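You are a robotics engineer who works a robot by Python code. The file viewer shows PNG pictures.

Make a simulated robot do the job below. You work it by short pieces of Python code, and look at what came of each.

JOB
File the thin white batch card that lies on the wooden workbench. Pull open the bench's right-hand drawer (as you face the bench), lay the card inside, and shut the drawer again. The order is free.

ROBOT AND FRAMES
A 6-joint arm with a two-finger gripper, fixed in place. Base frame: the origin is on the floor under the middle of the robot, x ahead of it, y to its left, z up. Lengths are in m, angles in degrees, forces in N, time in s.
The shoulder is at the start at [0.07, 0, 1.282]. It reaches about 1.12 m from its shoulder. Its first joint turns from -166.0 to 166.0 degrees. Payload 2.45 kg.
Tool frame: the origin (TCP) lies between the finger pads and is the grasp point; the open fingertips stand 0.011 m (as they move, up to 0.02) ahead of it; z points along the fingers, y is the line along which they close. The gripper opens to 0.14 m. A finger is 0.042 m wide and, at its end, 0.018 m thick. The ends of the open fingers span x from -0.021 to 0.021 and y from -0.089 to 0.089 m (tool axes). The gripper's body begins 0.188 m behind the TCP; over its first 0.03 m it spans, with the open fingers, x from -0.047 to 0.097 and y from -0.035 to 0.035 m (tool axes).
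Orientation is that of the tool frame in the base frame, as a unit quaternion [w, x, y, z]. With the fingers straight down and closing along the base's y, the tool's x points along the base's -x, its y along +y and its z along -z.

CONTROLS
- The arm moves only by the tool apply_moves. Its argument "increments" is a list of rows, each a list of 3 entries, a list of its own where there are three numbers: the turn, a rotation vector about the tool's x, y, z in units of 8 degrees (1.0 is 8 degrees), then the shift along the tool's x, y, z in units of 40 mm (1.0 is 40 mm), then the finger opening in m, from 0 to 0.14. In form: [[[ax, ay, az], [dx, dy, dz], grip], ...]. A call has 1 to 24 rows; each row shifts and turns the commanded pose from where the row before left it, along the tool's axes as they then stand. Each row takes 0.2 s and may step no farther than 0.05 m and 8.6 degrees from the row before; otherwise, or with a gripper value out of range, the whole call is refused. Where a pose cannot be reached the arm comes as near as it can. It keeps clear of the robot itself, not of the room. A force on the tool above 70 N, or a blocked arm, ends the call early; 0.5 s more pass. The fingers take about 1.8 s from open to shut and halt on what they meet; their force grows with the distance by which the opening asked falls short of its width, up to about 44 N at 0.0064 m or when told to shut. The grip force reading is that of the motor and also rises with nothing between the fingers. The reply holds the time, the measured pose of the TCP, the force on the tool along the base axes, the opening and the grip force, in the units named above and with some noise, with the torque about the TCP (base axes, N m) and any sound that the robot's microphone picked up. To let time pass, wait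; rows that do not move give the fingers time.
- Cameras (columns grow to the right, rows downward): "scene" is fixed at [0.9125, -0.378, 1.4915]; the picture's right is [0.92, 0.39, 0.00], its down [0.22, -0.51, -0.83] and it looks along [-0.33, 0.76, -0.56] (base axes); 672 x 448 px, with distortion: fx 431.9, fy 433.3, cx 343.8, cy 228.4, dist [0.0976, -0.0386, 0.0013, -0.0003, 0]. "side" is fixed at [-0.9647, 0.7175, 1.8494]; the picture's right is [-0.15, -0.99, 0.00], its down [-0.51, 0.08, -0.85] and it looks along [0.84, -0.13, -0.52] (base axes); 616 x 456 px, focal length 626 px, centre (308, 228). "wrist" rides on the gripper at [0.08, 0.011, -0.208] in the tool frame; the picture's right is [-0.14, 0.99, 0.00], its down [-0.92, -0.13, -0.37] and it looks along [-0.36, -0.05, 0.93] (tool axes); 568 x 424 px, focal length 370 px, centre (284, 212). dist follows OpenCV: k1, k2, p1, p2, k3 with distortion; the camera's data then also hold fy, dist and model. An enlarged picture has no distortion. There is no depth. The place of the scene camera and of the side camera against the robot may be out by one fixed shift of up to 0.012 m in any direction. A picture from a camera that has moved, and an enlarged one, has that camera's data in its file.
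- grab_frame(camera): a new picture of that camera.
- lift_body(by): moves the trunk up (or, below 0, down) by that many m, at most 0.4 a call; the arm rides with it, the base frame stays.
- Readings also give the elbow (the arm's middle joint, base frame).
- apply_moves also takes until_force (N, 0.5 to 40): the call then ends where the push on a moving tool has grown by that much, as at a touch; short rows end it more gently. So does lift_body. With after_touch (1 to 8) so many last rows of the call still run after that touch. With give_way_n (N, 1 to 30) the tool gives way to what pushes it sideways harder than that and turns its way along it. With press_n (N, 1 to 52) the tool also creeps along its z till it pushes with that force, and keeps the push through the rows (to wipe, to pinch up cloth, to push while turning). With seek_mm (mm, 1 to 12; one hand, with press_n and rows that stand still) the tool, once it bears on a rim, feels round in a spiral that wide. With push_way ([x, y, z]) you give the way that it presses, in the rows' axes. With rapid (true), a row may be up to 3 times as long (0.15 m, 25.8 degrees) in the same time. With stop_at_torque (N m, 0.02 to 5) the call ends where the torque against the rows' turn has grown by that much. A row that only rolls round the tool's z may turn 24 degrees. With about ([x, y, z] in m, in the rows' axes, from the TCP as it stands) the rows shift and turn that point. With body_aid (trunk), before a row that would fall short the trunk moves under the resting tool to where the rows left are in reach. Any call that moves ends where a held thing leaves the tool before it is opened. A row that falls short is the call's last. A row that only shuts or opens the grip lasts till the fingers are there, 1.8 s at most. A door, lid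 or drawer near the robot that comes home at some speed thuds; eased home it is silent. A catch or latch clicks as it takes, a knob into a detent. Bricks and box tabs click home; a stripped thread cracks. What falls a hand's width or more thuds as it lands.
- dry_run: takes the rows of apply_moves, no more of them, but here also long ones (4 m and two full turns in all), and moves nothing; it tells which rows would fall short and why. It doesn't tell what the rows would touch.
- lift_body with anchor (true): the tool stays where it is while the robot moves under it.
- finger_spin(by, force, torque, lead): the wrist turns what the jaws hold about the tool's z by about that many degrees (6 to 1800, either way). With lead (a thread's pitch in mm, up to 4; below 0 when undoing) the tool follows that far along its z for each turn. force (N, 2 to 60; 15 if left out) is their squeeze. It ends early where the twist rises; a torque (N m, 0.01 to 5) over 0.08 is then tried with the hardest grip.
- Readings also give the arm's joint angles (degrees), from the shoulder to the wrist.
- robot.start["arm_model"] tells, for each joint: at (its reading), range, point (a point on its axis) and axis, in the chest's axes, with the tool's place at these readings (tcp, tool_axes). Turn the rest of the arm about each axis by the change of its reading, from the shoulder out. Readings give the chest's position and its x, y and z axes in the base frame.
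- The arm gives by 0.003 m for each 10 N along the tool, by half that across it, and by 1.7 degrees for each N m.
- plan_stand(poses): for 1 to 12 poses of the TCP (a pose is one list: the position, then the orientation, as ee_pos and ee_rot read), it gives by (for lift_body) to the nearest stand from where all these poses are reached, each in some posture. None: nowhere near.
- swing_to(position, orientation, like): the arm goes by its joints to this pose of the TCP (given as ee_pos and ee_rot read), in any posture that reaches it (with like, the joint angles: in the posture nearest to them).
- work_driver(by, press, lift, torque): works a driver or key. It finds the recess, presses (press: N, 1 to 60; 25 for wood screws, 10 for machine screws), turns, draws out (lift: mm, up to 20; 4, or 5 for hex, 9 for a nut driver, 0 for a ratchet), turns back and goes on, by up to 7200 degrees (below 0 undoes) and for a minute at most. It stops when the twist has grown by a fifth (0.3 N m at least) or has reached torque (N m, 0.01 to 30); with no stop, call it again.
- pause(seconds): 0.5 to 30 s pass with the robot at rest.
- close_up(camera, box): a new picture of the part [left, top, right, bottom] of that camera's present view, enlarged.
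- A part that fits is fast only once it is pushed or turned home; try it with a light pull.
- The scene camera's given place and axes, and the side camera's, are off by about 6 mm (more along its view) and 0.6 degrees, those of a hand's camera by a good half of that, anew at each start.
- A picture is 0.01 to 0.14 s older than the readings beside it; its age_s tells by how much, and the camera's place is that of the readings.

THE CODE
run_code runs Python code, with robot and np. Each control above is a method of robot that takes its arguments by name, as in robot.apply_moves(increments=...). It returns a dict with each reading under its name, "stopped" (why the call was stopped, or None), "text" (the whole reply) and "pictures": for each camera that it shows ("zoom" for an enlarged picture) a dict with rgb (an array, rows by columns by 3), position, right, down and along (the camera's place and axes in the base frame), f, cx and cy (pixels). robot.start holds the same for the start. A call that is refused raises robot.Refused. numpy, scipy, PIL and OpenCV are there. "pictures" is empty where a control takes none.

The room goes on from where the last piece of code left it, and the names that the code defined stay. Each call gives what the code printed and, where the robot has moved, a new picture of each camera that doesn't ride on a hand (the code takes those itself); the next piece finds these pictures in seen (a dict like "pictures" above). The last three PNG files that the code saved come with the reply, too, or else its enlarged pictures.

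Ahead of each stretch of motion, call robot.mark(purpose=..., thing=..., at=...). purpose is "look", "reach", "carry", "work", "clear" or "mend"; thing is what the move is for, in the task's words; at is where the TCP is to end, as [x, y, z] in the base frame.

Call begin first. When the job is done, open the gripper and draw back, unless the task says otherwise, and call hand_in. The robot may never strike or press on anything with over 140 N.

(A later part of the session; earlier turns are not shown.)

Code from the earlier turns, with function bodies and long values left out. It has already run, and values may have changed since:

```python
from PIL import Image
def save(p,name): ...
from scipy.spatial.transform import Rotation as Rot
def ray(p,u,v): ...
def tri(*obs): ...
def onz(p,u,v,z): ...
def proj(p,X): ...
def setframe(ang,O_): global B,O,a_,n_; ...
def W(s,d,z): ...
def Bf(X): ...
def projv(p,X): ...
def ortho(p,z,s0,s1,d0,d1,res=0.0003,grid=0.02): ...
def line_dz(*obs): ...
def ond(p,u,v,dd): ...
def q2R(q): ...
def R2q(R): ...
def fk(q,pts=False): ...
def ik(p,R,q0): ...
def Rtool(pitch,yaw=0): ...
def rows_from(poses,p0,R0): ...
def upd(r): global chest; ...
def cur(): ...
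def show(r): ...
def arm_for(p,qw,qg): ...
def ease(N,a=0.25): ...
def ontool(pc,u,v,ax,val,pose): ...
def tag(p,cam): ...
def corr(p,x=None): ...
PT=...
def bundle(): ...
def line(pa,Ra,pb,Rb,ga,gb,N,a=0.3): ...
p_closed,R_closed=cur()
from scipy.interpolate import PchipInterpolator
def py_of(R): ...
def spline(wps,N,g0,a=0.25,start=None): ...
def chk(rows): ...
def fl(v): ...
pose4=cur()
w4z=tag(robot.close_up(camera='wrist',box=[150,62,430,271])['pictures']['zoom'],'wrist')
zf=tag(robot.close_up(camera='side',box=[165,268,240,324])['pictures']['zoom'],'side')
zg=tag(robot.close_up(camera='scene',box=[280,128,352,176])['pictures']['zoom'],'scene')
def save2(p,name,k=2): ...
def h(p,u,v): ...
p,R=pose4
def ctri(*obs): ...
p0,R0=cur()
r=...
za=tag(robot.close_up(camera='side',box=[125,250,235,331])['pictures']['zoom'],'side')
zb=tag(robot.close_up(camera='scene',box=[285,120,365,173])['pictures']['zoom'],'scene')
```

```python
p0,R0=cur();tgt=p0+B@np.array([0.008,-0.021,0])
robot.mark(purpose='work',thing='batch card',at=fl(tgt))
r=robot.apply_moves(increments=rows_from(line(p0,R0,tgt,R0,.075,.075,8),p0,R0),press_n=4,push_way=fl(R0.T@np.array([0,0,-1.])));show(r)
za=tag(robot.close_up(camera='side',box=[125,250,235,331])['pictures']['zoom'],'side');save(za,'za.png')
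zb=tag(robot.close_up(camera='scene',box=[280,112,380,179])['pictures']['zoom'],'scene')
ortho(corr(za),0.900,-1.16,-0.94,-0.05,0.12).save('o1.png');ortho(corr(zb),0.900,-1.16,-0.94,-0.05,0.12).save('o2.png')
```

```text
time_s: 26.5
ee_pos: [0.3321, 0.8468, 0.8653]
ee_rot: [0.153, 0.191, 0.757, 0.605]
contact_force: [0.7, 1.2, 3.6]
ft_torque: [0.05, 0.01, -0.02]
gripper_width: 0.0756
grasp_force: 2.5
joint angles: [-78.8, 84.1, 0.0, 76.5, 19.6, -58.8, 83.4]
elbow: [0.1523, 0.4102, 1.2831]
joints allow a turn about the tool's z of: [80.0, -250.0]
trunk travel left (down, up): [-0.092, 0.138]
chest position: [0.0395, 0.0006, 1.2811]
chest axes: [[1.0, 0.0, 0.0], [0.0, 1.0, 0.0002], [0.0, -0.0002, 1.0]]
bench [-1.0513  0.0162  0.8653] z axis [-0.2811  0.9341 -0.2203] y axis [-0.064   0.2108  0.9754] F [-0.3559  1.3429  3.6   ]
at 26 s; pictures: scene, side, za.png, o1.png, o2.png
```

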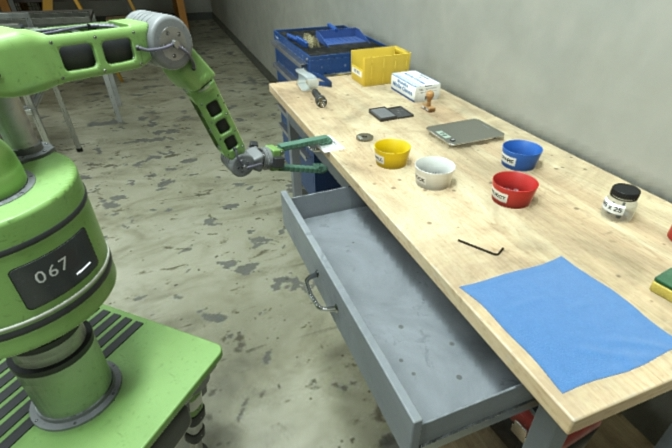

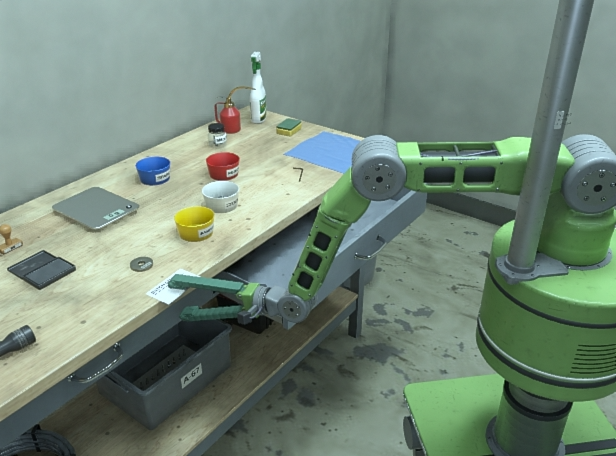

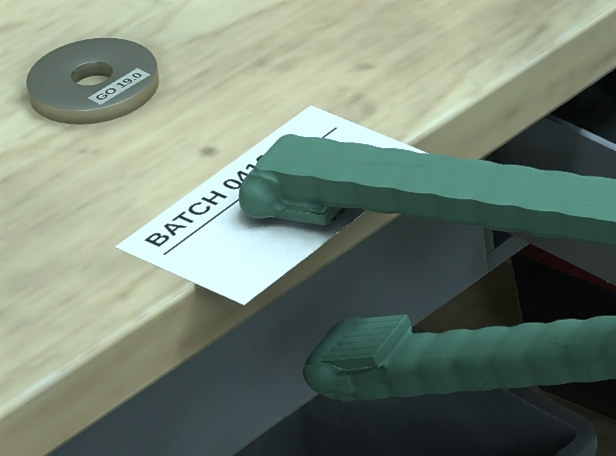

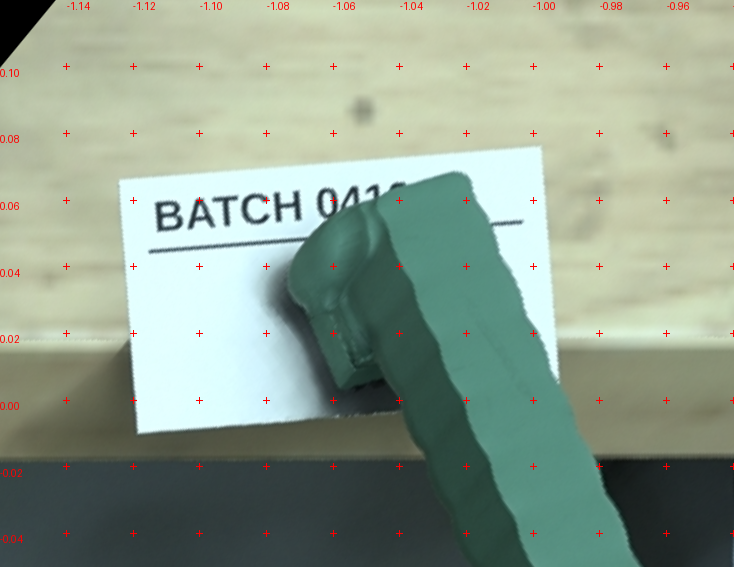

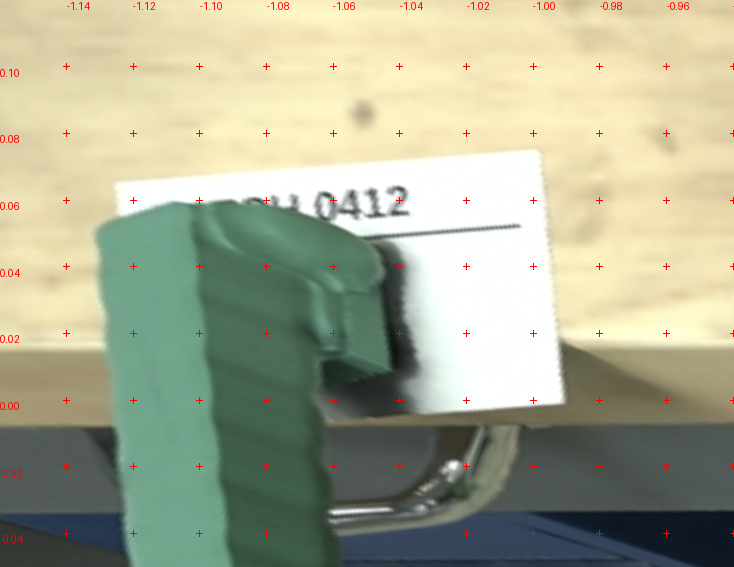

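```python
p0,R0=cur();tgt=p0+B@np.array([0.002,-0.0045,0])
robot.mark(purpose='work',thing='batch card',at=fl(tgt))
r=robot.apply_moves(increments=rows_from(line(p0,R0,tgt,R0,.075,.075,3),p0,R0),press_n=4,push_way=fl(R0.T@np.array([0,0,-1.])));show(r)
za=tag(robot.close_up(camera='side',box=[125,250,235,331])['pictures']['zoom'],'side')
zb=tag(robot.close_up(camera='scene',box=[280,112,380,179])['pictures']['zoom'],'scene')
ortho(corr(za),0.900,-1.16,-0.94,-0.05,0.12).save('o1.png');ortho(corr(zb),0.900,-1.16,-0.94,-0.05,0.12).save('o2.png')
```

```text
time_s: 27.4
ee_pos: [0.3305, 0.8406, 0.8653]
ee_rot: [0.152, 0.191, 0.758, 0.604]
contact_force: [0.6, 0.7, 2.3]
ft_torque: [0.01, -0.01, 0.0]
gripper_width: 0.0751
grasp_force: 1.4
joint angles: [-78.9, 83.7, 0.0, 77.7, 19.5, -59.5, 83.7]
elbow: [0.1497, 0.4074, 1.2883]
joints allow a turn about the tool's z of: [80.0, -250.0]
trunk travel left (down, up): [-0.092, 0.138]
chest position: [0.0395, 0.0007, 1.2811]
chest axes: [[1.0, 0.0, 0.0], [0.0, 1.0, 0.0001], [0.0, -0.0001, 1.0]]
bench [-1.048   0.0107  0.8653] z axis [-0.2822  0.933  -0.2234] y axis [-0.0644  0.2139  0.9747] F [-0.0723  0.9191  2.3   ]
at 27 s; pictures: scene, side, o1.png, o2.png
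```

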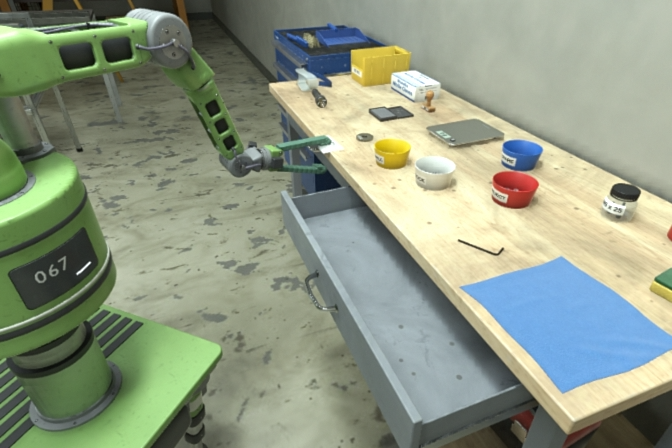

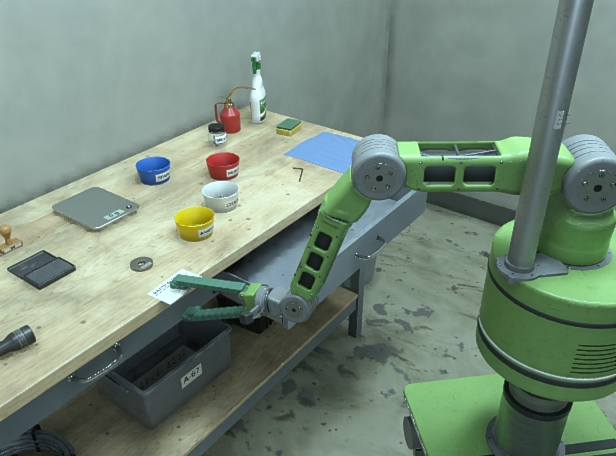

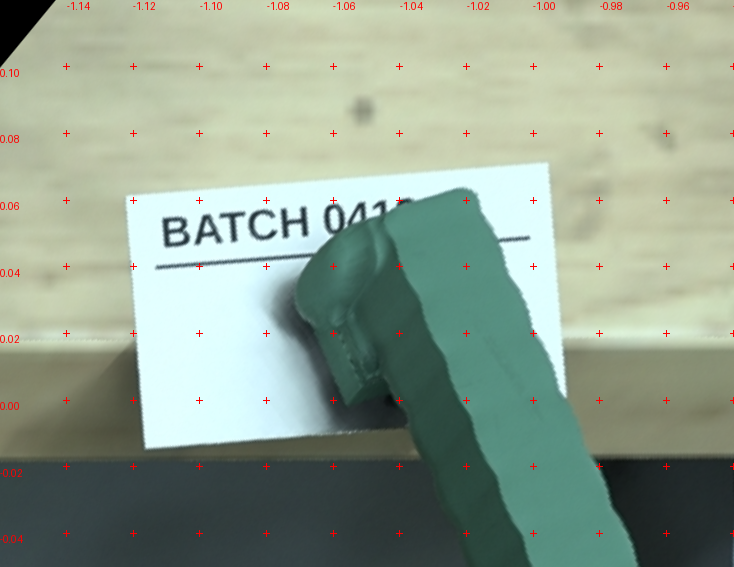

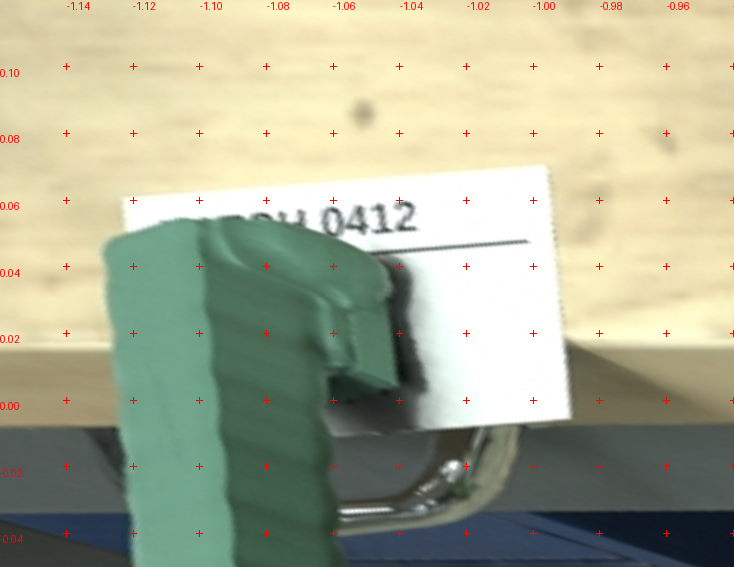

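```python
p0,R0=cur()
pl=p0+np.array([0,0,.005])
poses=[(pl,R0,.075)]+spline([(-1.047,-.008,.883,7,16,.066),(-1.047,-.0095,.9025,0,15,.028)],8,.075,start=(pl,R0))
rows=rows_from(poses,p0,R0);t=robot.dry_run(increments=rows)['text'];print(t)
if t.startswith('every'):
    robot.mark(purpose='reach',thing='batch card',at=fl(poses[-1][0]))
    r=robot.apply_moves(increments=rows);show(r)
w5=tag(robot.close_up(camera='wrist',box=[130,50,450,289])['pictures']['zoom'],'wrist');save2(w5,'a.png')
za=tag(robot.close_up(camera='side',box=[140,255,230,322])['pictures']['zoom'],'side');save2(za,'b.png')
zb=tag(robot.close_up(camera='scene',box=[285,122,357,170])['pictures']['zoom'],'scene');save2(zb,'c.png')
```

```text
every row is in reach
time_s: 29.5
ee_pos: [0.3151, 0.8257, 0.9031]
ee_rot: [0.184, 0.182, 0.685, 0.681]
contact_force: [0.2, -0.1, -0.7]
ft_torque: [-0.01, 0.03, 0.03]
gripper_width: 0.0281
grasp_force: 0.1
joint angles: [-81.1, 86.9, 0.0, 78.2, 21.7, -75.7, 84.3]
elbow: [0.1317, 0.4144, 1.267]
joints allow a turn about the tool's z of: [80.0, -250.0]
trunk travel left (down, up): [-0.092, 0.138]
chest position: [0.0395, 0.0008, 1.2811]
chest axes: [[1.0, 0.0, 0.0], [0.0, 1.0, 0.0], [0.0, 0.0, 1.0]]
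bench [-1.0483 -0.0107  0.9031] z axis [-0.2605  0.9655 -0.0047] y axis [-0.0053  0.0035  1.    ] F [ 0.212   0.0711 -0.7   ]
at 30 s; pictures: scene, side, a.png, b.png, c.png
```

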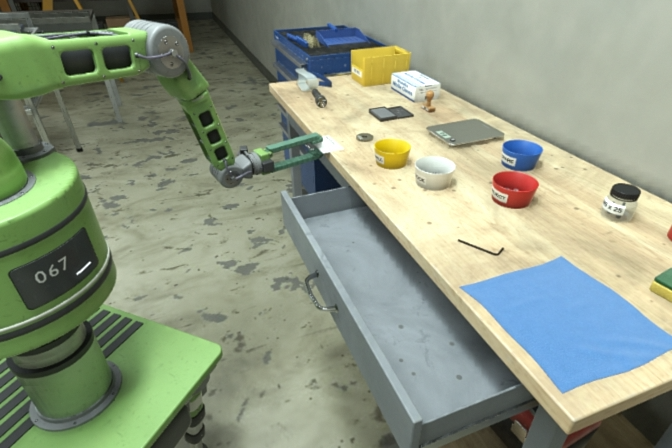

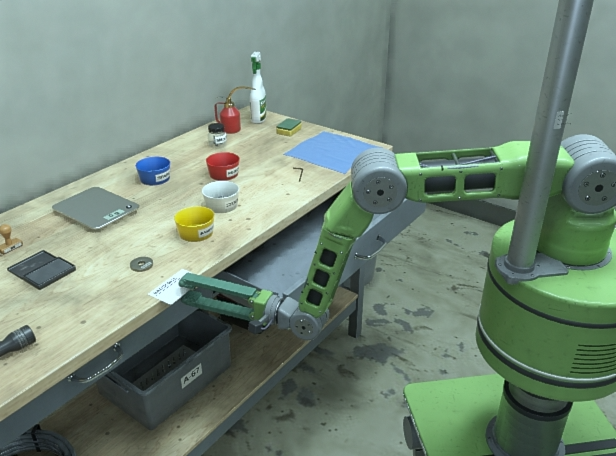

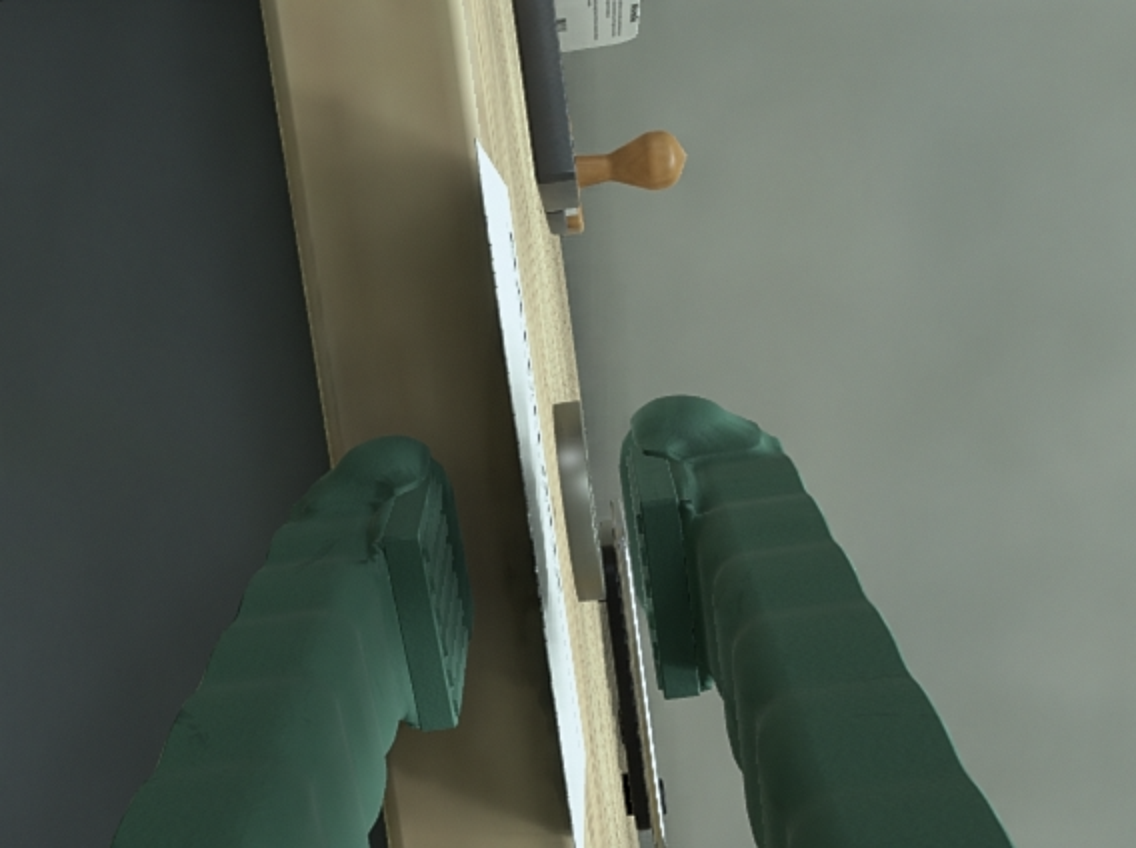

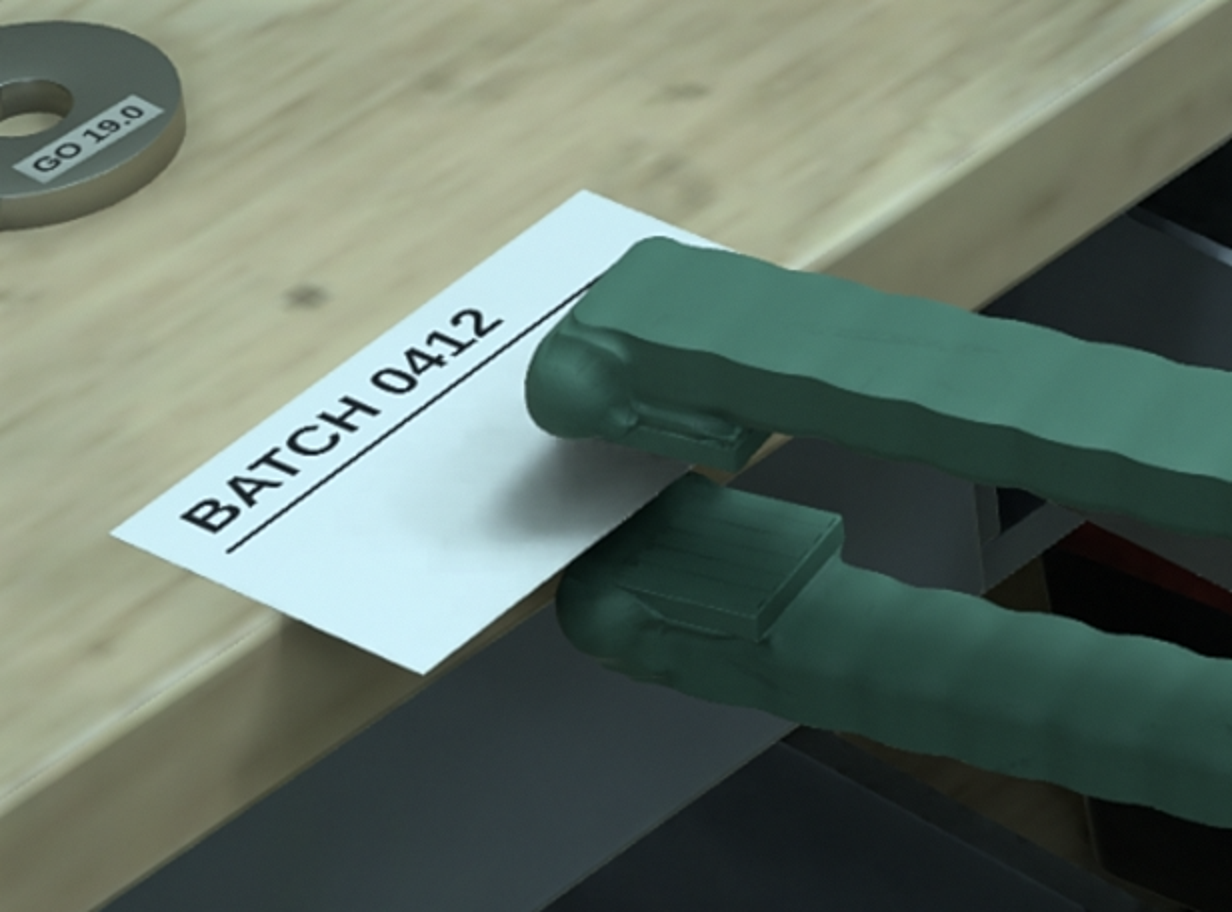

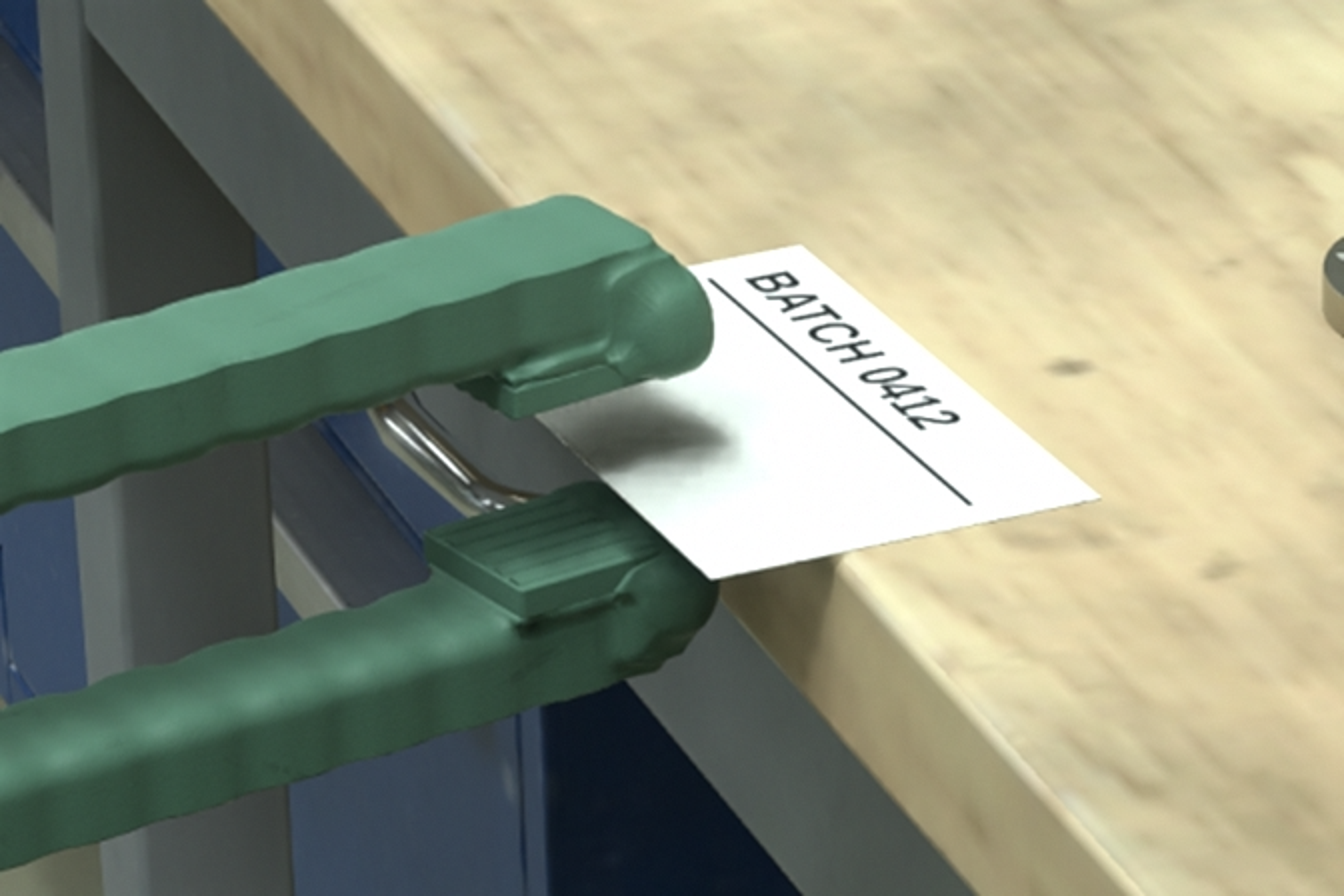

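```python
r=robot.apply_moves(increments=[[[0,0,0],[0,-0.0005/.04,0.0025/.04],0.016],[[0,0,0],[0,0,0],0.0],[[0,0,0],[0,0,0],0.0]]);show(r)
w5=tag(robot.close_up(camera='wrist',box=[130,50,450,289])['pictures']['zoom'],'wrist');save(w5,'a.png')
za=tag(robot.close_up(camera='side',box=[140,255,230,322])['pictures']['zoom'],'side');save(za,'b.png')
zb=tag(robot.close_up(camera='scene',box=[285,122,357,170])['pictures']['zoom'],'scene');save(zb,'c.png')
```

```text
time_s: 31.0
ee_pos: [0.3172, 0.8284, 0.9017]
ee_rot: [0.184, 0.182, 0.685, 0.681]
contact_force: [0.0, 0.4, -0.4]
mean force: [0.67, -0.32, 0.21]
ft_torque: [0.01, -0.03, -0.04]
gripper_width: 0.0004
grasp_force: 39.3
joint angles: [-80.9, 87.1, 0.0, 77.5, 21.6, -75.3, 84.2]
elbow: [0.1362, 0.4103, 1.2624]
joints allow a turn about the tool's z of: [80.0, -250.0]
trunk travel left (down, up): [-0.092, 0.138]
chest position: [0.0395, 0.0008, 1.2811]
chest axes: [[1.0, 0.0, 0.0], [0.0, 1.0, 0.0], [0.0, 0.0, 1.0]]
bench [-1.0488 -0.0073  0.9017] z axis [-0.2605  0.9655 -0.0047] y axis [-0.0053  0.0035  1.    ] F [-0.2833  0.2823 -0.4   ]
at 31 s; pictures: scene, side, a.png, b.png, c.png
```

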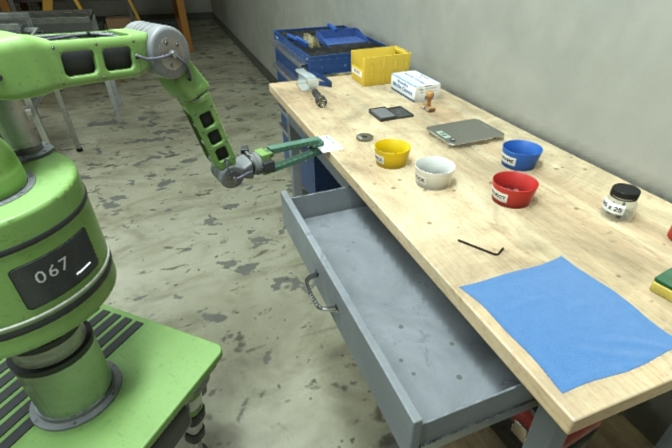

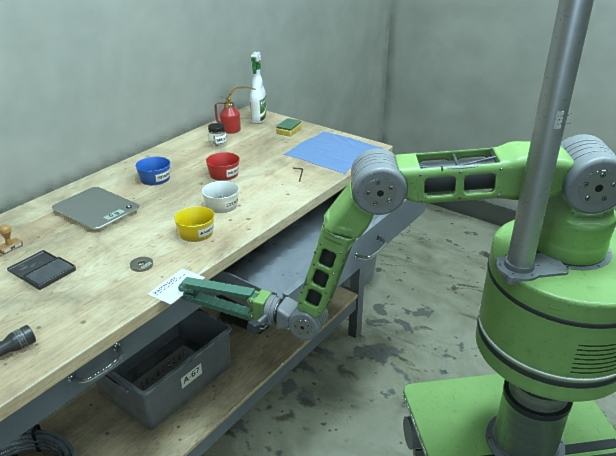

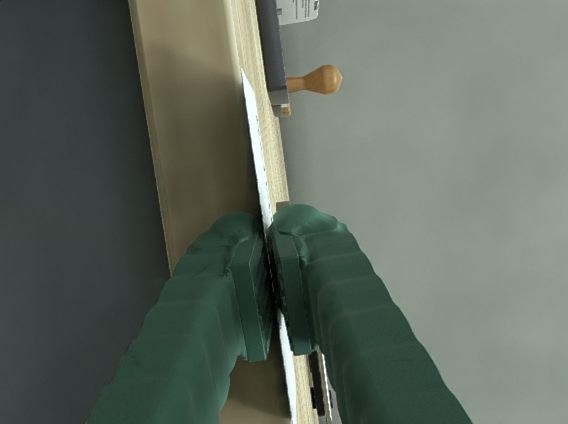

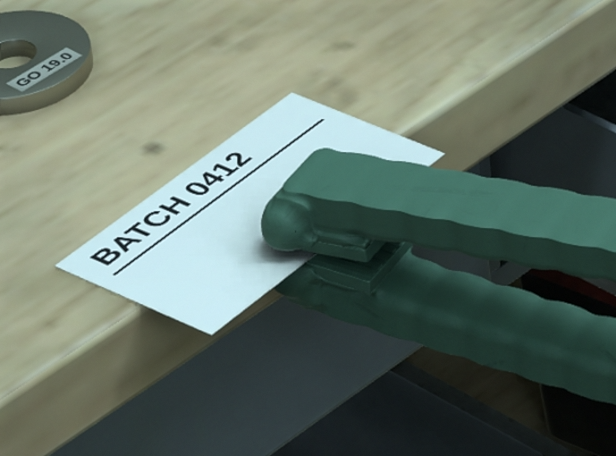

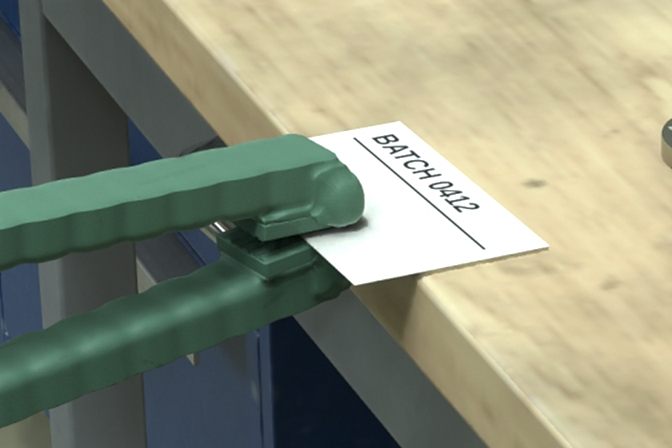

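```python
p0,R0=cur()
cc=[onz(corr(za),u,v,0.9012) for u,v in [(55,266),(292,93),(444,153),(212,334)]]
CT=np.array([R0.T@(c-p0) for c in cc]);print(CT)
e=CT[1]-CT[0];off=np.degrees(np.arctan2(-e[2],-e[0]));print('card offset',off)
def Rcard(pitch,yaw=0): return B@Rot.from_euler('z',yaw,degrees=True).as_matrix()@Rot.from_euler('x',-pitch,degrees=True).as_matrix()@B.T@Rtool(0,off)
def spl2(P,N,Rf,a=.25):
    P=np.array(P,float);dl=np.sqrt((np.diff(P[:,:3],axis=0)**2).sum(1)+(np.diff(P[:,3:5],axis=0)**2).sum(1)*0.003**2);u=np.r_[0,np.cumsum(dl)];u/=u[-1]
    return [(W(*v[:3]),Rf(v[3],v[4]),float(np.clip(v[5],0,.14))) for v in PchipInterpolator(u,P)(ease(N,a))]
poses=spl2([list(Bf(p0))+[0,15-off,0],(-1.035,-.02,.925,2,4,0),(-.95,-.06,.95,10,2,0),(-.80,-.085,.945,27,0,0),(-.705,-.08,.895,40,0,0),(-.685,-.06,.862,42,0,0)],20,Rcard)
rows=rows_from(poses,p0,R0);chk(rows)
t=robot.dry_run(increments=rows_from(poses+[(W(-.68,-.005,.80),Rcard(42),0),(W(-.68,-.012,.785),Rcard(42),0)],p0,R0))['text'];print(t)
if t.startswith('every') and 8<off<13:
    robot.mark(purpose='carry',thing='batch card',at=fl(W(-.68,-.005,.80)))
    r=robot.apply_moves(increments=rows);show(r)
    w6=tag(robot.grab_frame(camera='wrist')['pictures']['wrist'],'wrist');save(w6,'a.png')
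    za=tag(robot.close_up(camera='side',box=[225,200,345,289])['pictures']['zoom'],'side');save(za,'b.png')
    zb=tag(robot.close_up(camera='scene',box=[275,165,410,255])['pictures']['zoom'],'scene');save(zb,'c.png')
```

```text
[[ 0.0541  0.0001  0.0836]
 [-0.071  -0.0005  0.0607]
 [-0.0582 -0.0008 -0.0126]
 [ 0.067  -0.0002  0.0099]]
card offset 10.37979041193017
max step 3.90470317929931 0.031230553725386516
every row is in reach
time_s: 35.3
ee_pos: [0.5371, 0.5334, 0.8595]
ee_rot: [0.079, 0.315, 0.853, 0.409]
contact_force: [0.1, 0.6, 0.1]
ft_torque: [0.03, 0.01, 0.02]
gripper_width: 0.0004
grasp_force: 39.7
joint angles: [-43.6, 61.6, 0.0, 111.3, -17.2, -42.4, 102.1]
elbow: [0.3459, 0.2639, 1.4457]
joints allow a turn about the tool's z of: [70.0, -270.0]
trunk travel left (down, up): [-0.092, 0.138]
chest position: [0.0395, 0.0009, 1.2811]
chest axes: [[1.0, 0.0, 0.0], [0.0, 1.0, -0.0001], [0.0, 0.0001, 1.0]]
bench [-0.6846 -0.0598  0.8595] z axis [-0.1819  0.7351 -0.6531] y axis [0.0027 0.6645 0.7473] F [-0.3544  0.4944  0.1   ]
at 35 s; pictures: scene, side, a.png, b.png, c.png
```

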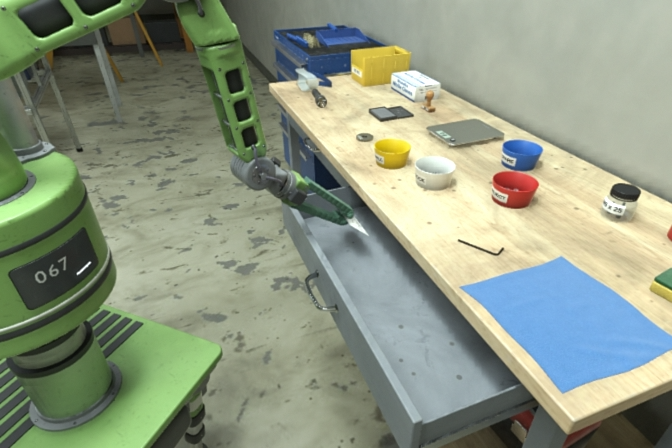

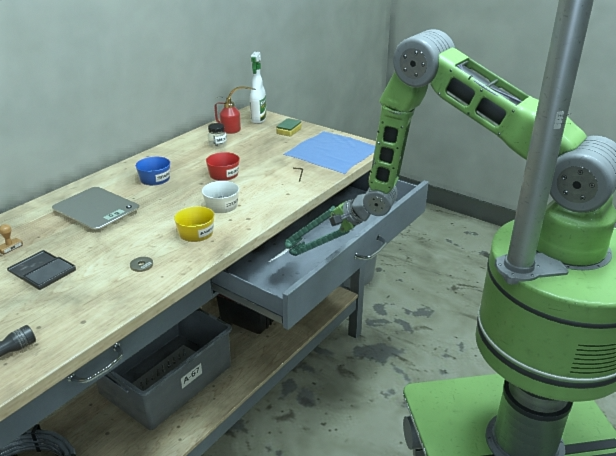

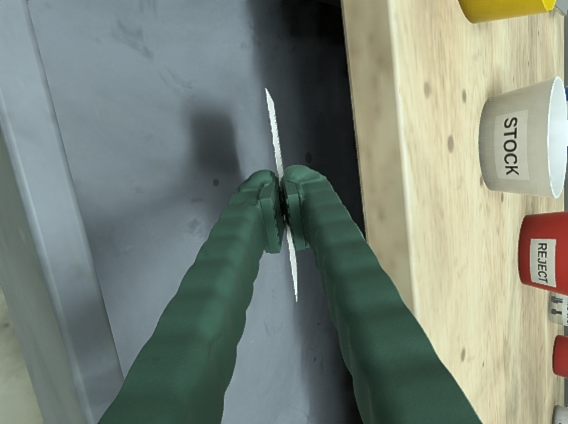

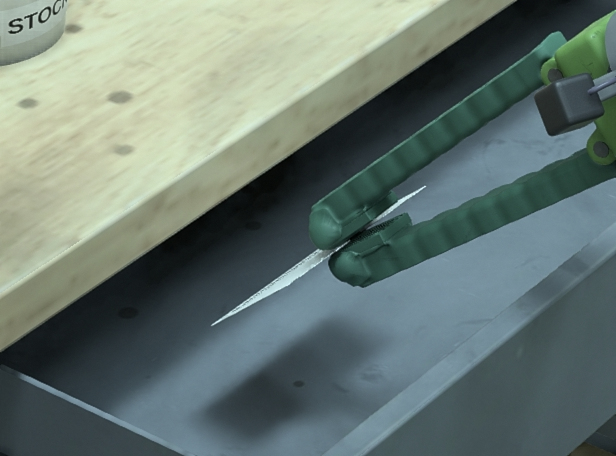

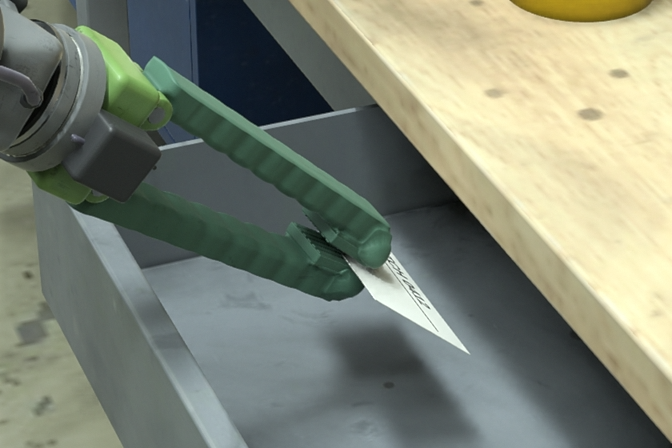

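```python
p0,R0=cur()
x,e=ctri((za,298,384),(zb,389,385),(w6,216,183));print('floor',Bf(x),e)
x,e=ctri((za,211,326),(w6,266,88));print('c0',R0.T@(x-p0),e,Bf(x))
x,e=ctri((za,426,186),(zb,374,299),(w6,297,301));print('c2',R0.T@(x-p0),e,Bf(x))
print('c1',ontool(corr(zb),470,353,1,0,(p0,R0)))
print([Bf(p0+R0@c) for c in CT])
print('front inner top',line_dz((corr(w6),66,165),(corr(za),470,335),(corr(zb),160,330))[:2])
print('finger outer',ontool(corr(za),588,189,0,.019,(p0,R0)),ontool(corr(za),362,287,0,.019,(p0,R0)))
```

```text
floor [-0.6958 -0.022   0.747 ] [0.0006, 0.0006, 0.0011]
c0 [ 0.0634 -0.0007  0.0743] [0.0025, 0.0025] [-0.7605 -0.0142  0.8182]
c2 [-0.0568  0.0007 -0.0141] [0.0008, 0.0003, 0.0007] [-0.6261 -0.0621  0.8623]
c1 [-0.0662  0.      0.0665]
[array([-0.7529, -0.0055,  0.8116]), array([-0.6258, -0.006 ,  0.8108]), array([-0.6251, -0.0618,  0.8599]), array([-0.7523, -0.0616,  0.8611])]
front inner top (array([-0.1721,  0.8649]), array([-0.0029, -0.0009,  0.0038]))
finger outer [ 0.019  -0.0361 -0.16  ] [ 0.019  -0.0242  0.0038]
at 35 s; pictures: none, as the robot has not moved
```

```python
p0,R0=cur()
poses=spl2([list(Bf(p0))+[41.7,0,0],(-.683,-.02,.818,42,0,0),(-.682,-.004,.798,42,0,0)],9,Rcard,a=.4)
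robot.mark(purpose='carry',thing='batch card',at=fl(poses[-1][0]))
r=robot.apply_moves(increments=rows_from(poses,p0,R0));show(r)
def look():
    global w6,za,zb
    w6=tag(robot.grab_frame(camera='wrist')['pictures']['wrist'],'wrist');save(w6,'a.png')
    za=tag(robot.close_up(camera='side',box=[225,210,345,299])['pictures']['zoom'],'side');save(za,'b.png')
    zb=tag(robot.close_up(camera='scene',box=[285,180,420,270])['pictures']['zoom'],'scene');save(zb,'c.png')
look()
```

```text
time_s: 37.4
ee_pos: [0.5771, 0.5722, 0.7962]
ee_rot: [0.079, 0.315, 0.855, 0.404]
contact_force: [-0.2, 0.1, 0.8]
ft_torque: [0.02, 0.0, 0.03]
gripper_width: 0.0004
grasp_force: 39.1
joint angles: [-43.8, 71.6, 0.0, 95.8, -18.9, -36.5, 104.6]
elbow: [0.364, 0.282, 1.3748]
joints allow a turn about the tool's z of: [60.0, -270.0]
trunk travel left (down, up): [-0.092, 0.138]
chest position: [0.0394, 0.0008, 1.2811]
chest axes: [[1.0, 0.0, 0.0001], [0.0, 1.0, 0.0], [-0.0001, 0.0, 1.0]]
bench [-0.6838 -0.0041  0.7962] z axis [-0.1791  0.7287 -0.661 ] y axis [-0.0012  0.6717  0.7408] F [-0.212  -0.0711  0.8   ]
at 37 s; pictures: scene, side, a.png, b.png, c.png
```

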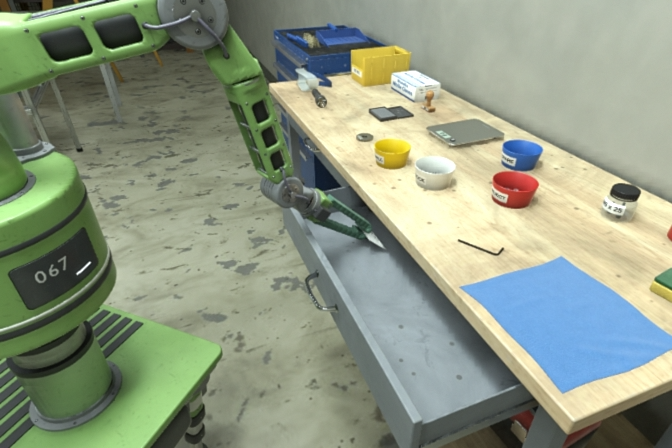

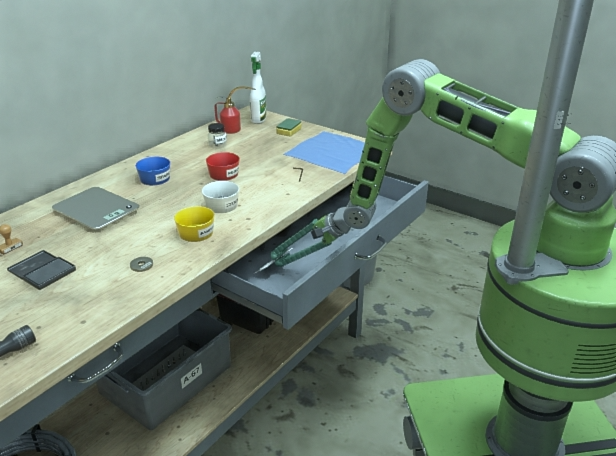

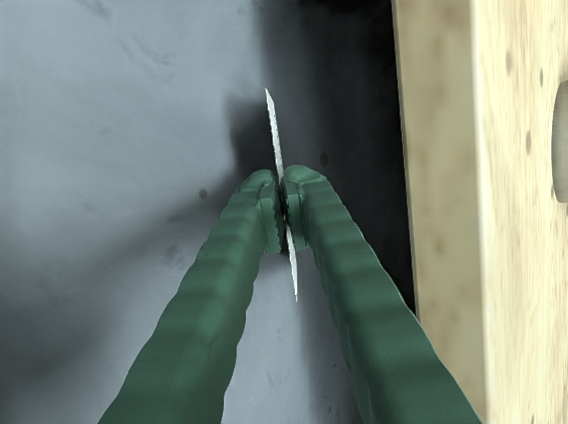

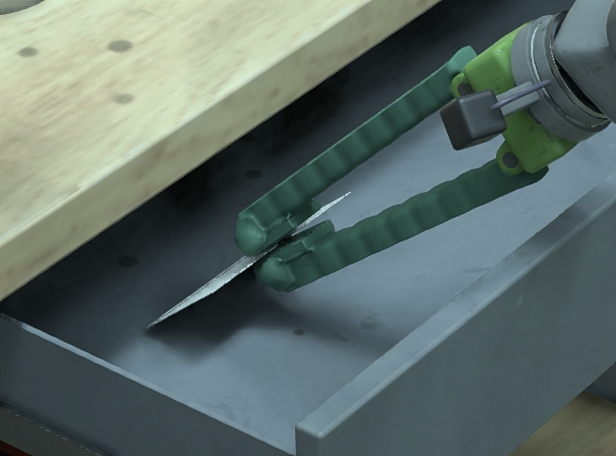

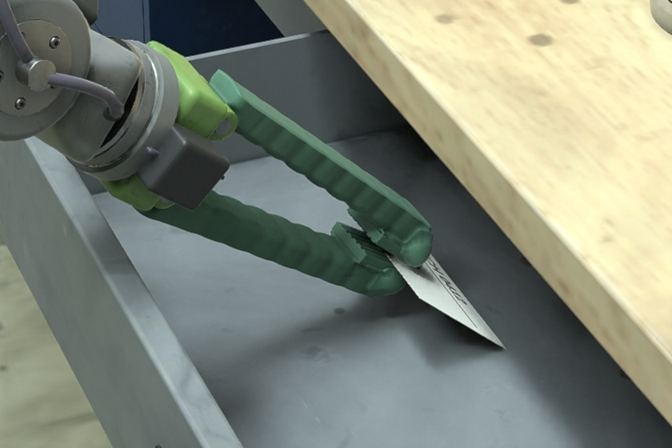

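```python
p0,R0=cur()
poses=[(p0,R0,.02)]+spl2([list(Bf(p0))+[42.2,0,.02],(-.682,-.022,.788,46,0,.02),(-.68,-.046,.787,52,0,.02)],8,Rcard,a=.3)
robot.mark(purpose='clear',thing='batch card',at=fl(poses[-1][0]))
r=robot.apply_moves(increments=rows_from(poses,p0,R0));show(r);look()
```

```text
time_s: 40.2
ee_pos: [0.5522, 0.5391, 0.7891]
ee_rot: [0.043, 0.334, 0.881, 0.333]
contact_force: [0.7, -0.6, 0.6]
ft_torque: [0.02, -0.04, -0.01]
gripper_width: 0.0197
grasp_force: 0.0
joint angles: [-43.0, 67.9, 0.0, 98.9, -26.8, -27.2, 112.7]
elbow: [0.3625, 0.2716, 1.4011]
joints allow a turn about the tool's z of: [60.0, -280.0]
trunk travel left (down, up): [-0.092, 0.138]
chest position: [0.0395, 0.0008, 1.2811]
chest axes: [[1.0, 0.0, 0.0], [0.0, 1.0, 0.0], [0.0, 0.0, 1.0]]
bench [-0.678  -0.0451  0.7891] z axis [-0.1847  0.6049 -0.7746] y axis [0.0017 0.7884 0.6152] F [0.9191 0.0723 0.6   ]
at 40 s; pictures: scene, side, a.png, b.png, c.png
```

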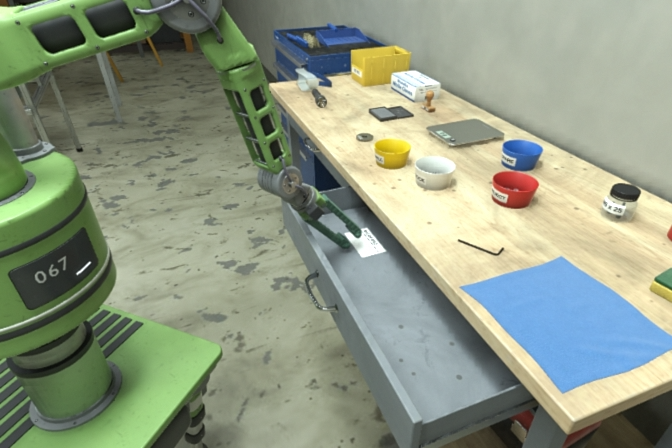

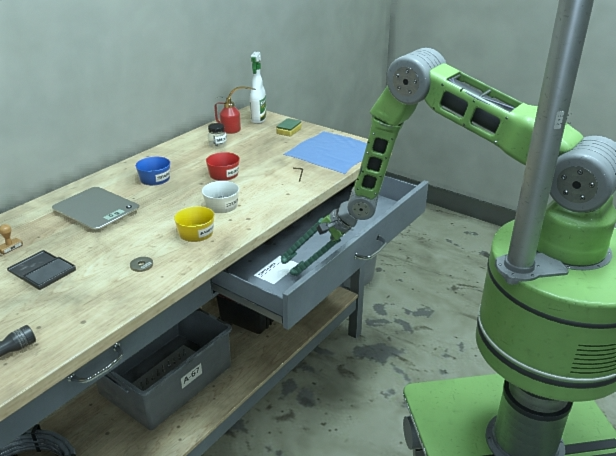

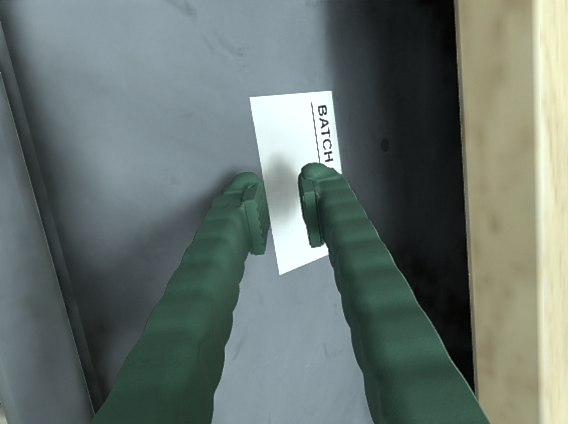

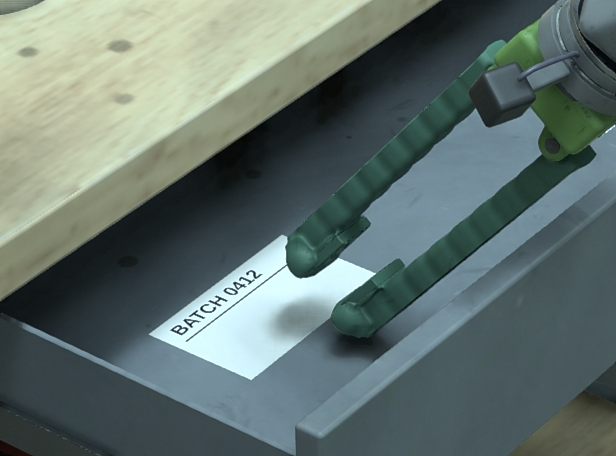

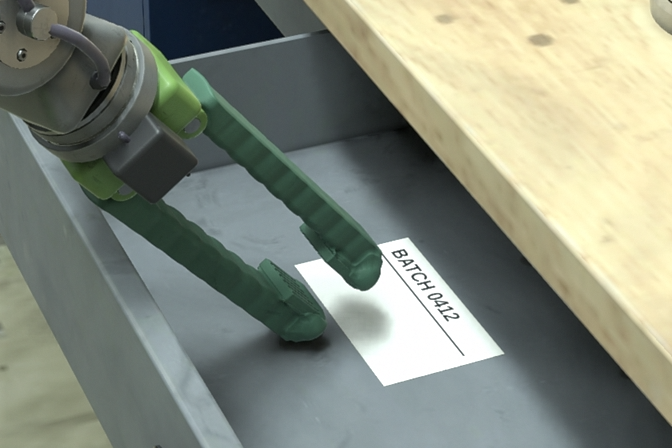

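```python
print([Bf(ctri((za,*a),(zb,*b),(w6,*c))[0]) for a,b,c in [((149,334),(408,238),(331,91)),((252,379),(294,265),(249,97))]])
def Rmix(pitch,o): return B@Rot.from_euler('x',-pitch,degrees=True).as_matrix()@B.T@Rtool(0,o)
p0,R0=cur()
poses=spl2([list(Bf(p0))+[52,off,.02],(-.655,-.09,.87,47,8,.024),(-.585,-.17,.925,36,4,.032),(-.51,-.245,.89,25,1,.036),(-.487,-.262,.825,20,0,.036),(-.485,-.25,.808,20,0,.036)],18,Rmix)
rows=rows_from(poses,p0,R0);chk(rows)
t=robot.dry_run(increments=rows)['text'];print(t)
if t.startswith('every'):
    robot.mark(purpose='reach',thing="right-hand drawer's handle",at=fl(W(-.485,-.219,.797)))
    r=robot.apply_moves(increments=rows);show(r)
    w7=tag(robot.close_up(camera='wrist',box=[150,60,430,270])['pictures']['zoom'],'wrist');save(w7,'a.png')
    print('expected bar mid px',proj(corr(w7),W(-.484,-.2235,.798)),'posts',proj(corr(w7),W(-.5477,-.182,.798)),proj(corr(w7),W(-.4193,-.182,.798)))
```

```text
[array([-0.7497,  0.0464,  0.7474]), array([-0.7483, -0.0297,  0.7478])]
max step 3.29683695143955 0.033928871578781314
every row is in reach
time_s: 44.3
ee_pos: [0.5421, 0.2575, 0.8082]
ee_rot: [0.22, 0.313, 0.758, 0.528]
contact_force: [0.1, -0.7, 0.5]
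ft_torque: [0.01, 0.01, -0.01]
gripper_width: 0.0362
grasp_force: 0.1
joint angles: [-9.8, 85.8, 0.0, 123.7, -32.9, -94.4, 73.3]
elbow: [0.483, 0.0704, 1.2703]
joints allow a turn about the tool's z of: [90.0, -240.0]
trunk travel left (down, up): [-0.092, 0.138]
chest position: [0.0395, 0.0009, 1.2812]
chest axes: [[1.0, 0.0, 0.0], [0.0, 1.0, -0.0001], [0.0, 0.0001, 1.0]]
bench [-0.4856 -0.251   0.8082] z axis [-0.0007  0.9384 -0.3454] y axis [-0.0034  0.3454  0.9384] F [ 0.5664 -0.4233  0.5   ]
expected bar mid px [268.7411 270.0684] posts [284.6059  54.6601] [326.3152 384.074 ]
at 44 s; pictures: scene, side, a.png
```

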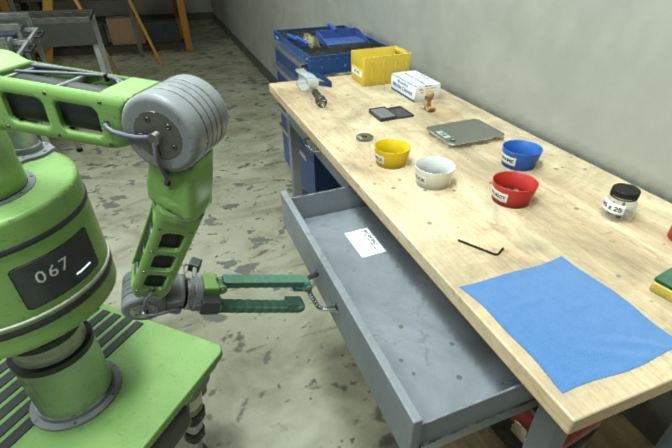

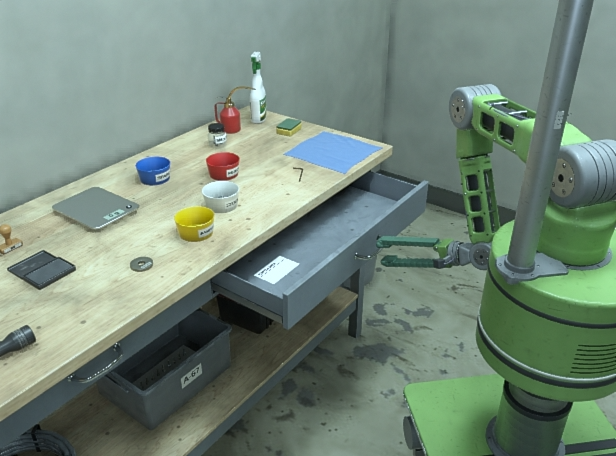

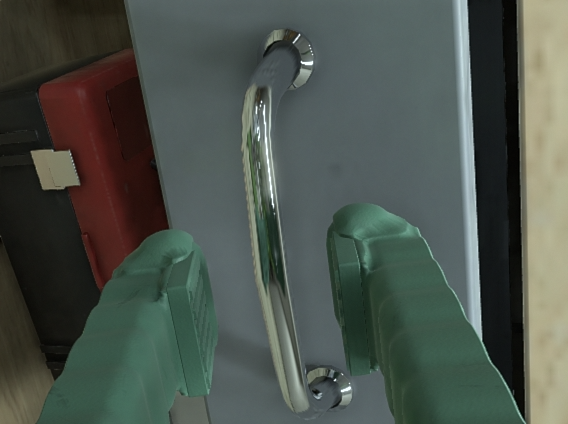

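```python
p0,R0=cur();ph=W(-.486,-.219,.7972)
poses=line(p0,R0,ph,Rtool(20),.036,.028,4)+[(ph,Rtool(20),0.0)]
r=robot.apply_moves(increments=rows_from(poses,p0,R0));show(r)
if r['stopped'] is None and 0.005<r['gripper_width']<0.012:
    robot.mark(purpose='work',thing='right-hand drawer',at=fl(p_closed))
    p0,R0=cur();tgt=p_closed-n_*0.012+np.array([0,0,.001])
    r=robot.apply_moves(increments=rows_from(line(p0,R0,tgt,R0,0,0,18),p0,R0),give_way_n=10);show(r)
    if r['stopped'] is None:
        p0,R0=cur();dist=(p_closed-p0)@n_+0.007;N=8
        r=robot.apply_moves(increments=rows_from([(p0+n_*dist*(i+1)/N,R0,0) for i in range(N)],p0,R0),until_force=12);show(r)
w8=tag(robot.close_up(camera='wrist',box=[150,80,430,290])['pictures']['zoom'],'wrist');save(w8,'a.png')
save(robot.close_up(camera='side',box=[170,235,280,317])['pictures']['zoom'],'b.png')
save(robot.close_up(camera='scene',box=[510,365,630,445])['pictures']['zoom'],'c.png')
```

```text
time_s: 46.6
ee_pos: [0.5637, 0.2809, 0.7982]
ee_rot: [0.219, 0.319, 0.755, 0.529]
contact_force: [-1.1, -0.7, 0.8]
ft_torque: [0.08, 0.03, -0.32]
gripper_width: 0.0078
grasp_force: 33.9
joint angles: [-13.9, 86.1, 0.0, 119.5, -28.7, -92.3, 77.6]
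elbow: [0.4775, 0.0978, 1.2704]
joints allow a turn about the tool's z of: [90.0, -250.0]
trunk travel left (down, up): [-0.092, 0.138]
chest position: [0.0396, 0.0008, 1.2811]
chest axes: [[1.0, 0.0, -0.0001], [0.0, 1.0, 0.0], [0.0001, 0.0, 1.0]]
bench [-0.487  -0.2192  0.7982] z axis [ 0.0048  0.9389 -0.3441] y axis [0.009  0.3441 0.9389] F [-0.2806 -1.2733  0.8   ]
time_s: 50.5
ee_pos: [0.7408, 0.4583, 0.7969]
ee_rot: [0.219, 0.32, 0.753, 0.531]
contact_force: [3.8, 4.5, -1.5]
ft_torque: [0.45, 0.28, 0.27]
gripper_width: 0.0071
grasp_force: 44.3
joint angles: [-28.4, 84.9, 0.0, 86.1, -17.4, -61.5, 93.5]
elbow: [0.4402, 0.1967, 1.2802]
joints allow a turn about the tool's z of: [80.0, -260.0]
trunk travel left (down, up): [-0.092, 0.138]
chest position: [0.04, 0.0006, 1.2829]
chest axes: [[1.0, 0.0, -0.0006], [0.0, 1.0, -0.0003], [0.0006, 0.0003, 1.0]]
bench [-0.4876  0.0315  0.7969] z axis [ 0.0055  0.9405 -0.3397] y axis [0.0127 0.3396 0.9405] F [-0.5052  5.8681 -1.5   ]
time_s: 52.3
ee_pos: [0.7453, 0.4632, 0.7973]
ee_rot: [0.218, 0.322, 0.754, 0.529]
contact_force: [-8.1, -9.3, -0.1]
ft_torque: [0.45, 0.29, 0.22]
gripper_width: 0.0071
grasp_force: 44.0
joint angles: [-28.7, 85.1, 0.0, 84.5, -17.2, -59.9, 93.8]
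elbow: [0.4362, 0.2009, 1.2793]
joints allow a turn about the tool's z of: [70.0, -260.0]
trunk travel left (down, up): [-0.092, 0.138]
chest position: [0.0389, -0.0006, 1.2823]
chest axes: [[1.0, 0.0, 0.0002], [0.0, 1.0, 0.0004], [-0.0002, -0.0004, 1.0]]
heard: click
bench [-0.4879  0.0381  0.7973] z axis [ 0.0069  0.9386 -0.345 ] y axis [0.0153 0.3449 0.9385] F [  0.87   -12.3022  -0.1   ]
at 52 s; pictures: scene, side, a.png, b.png, c.png
```

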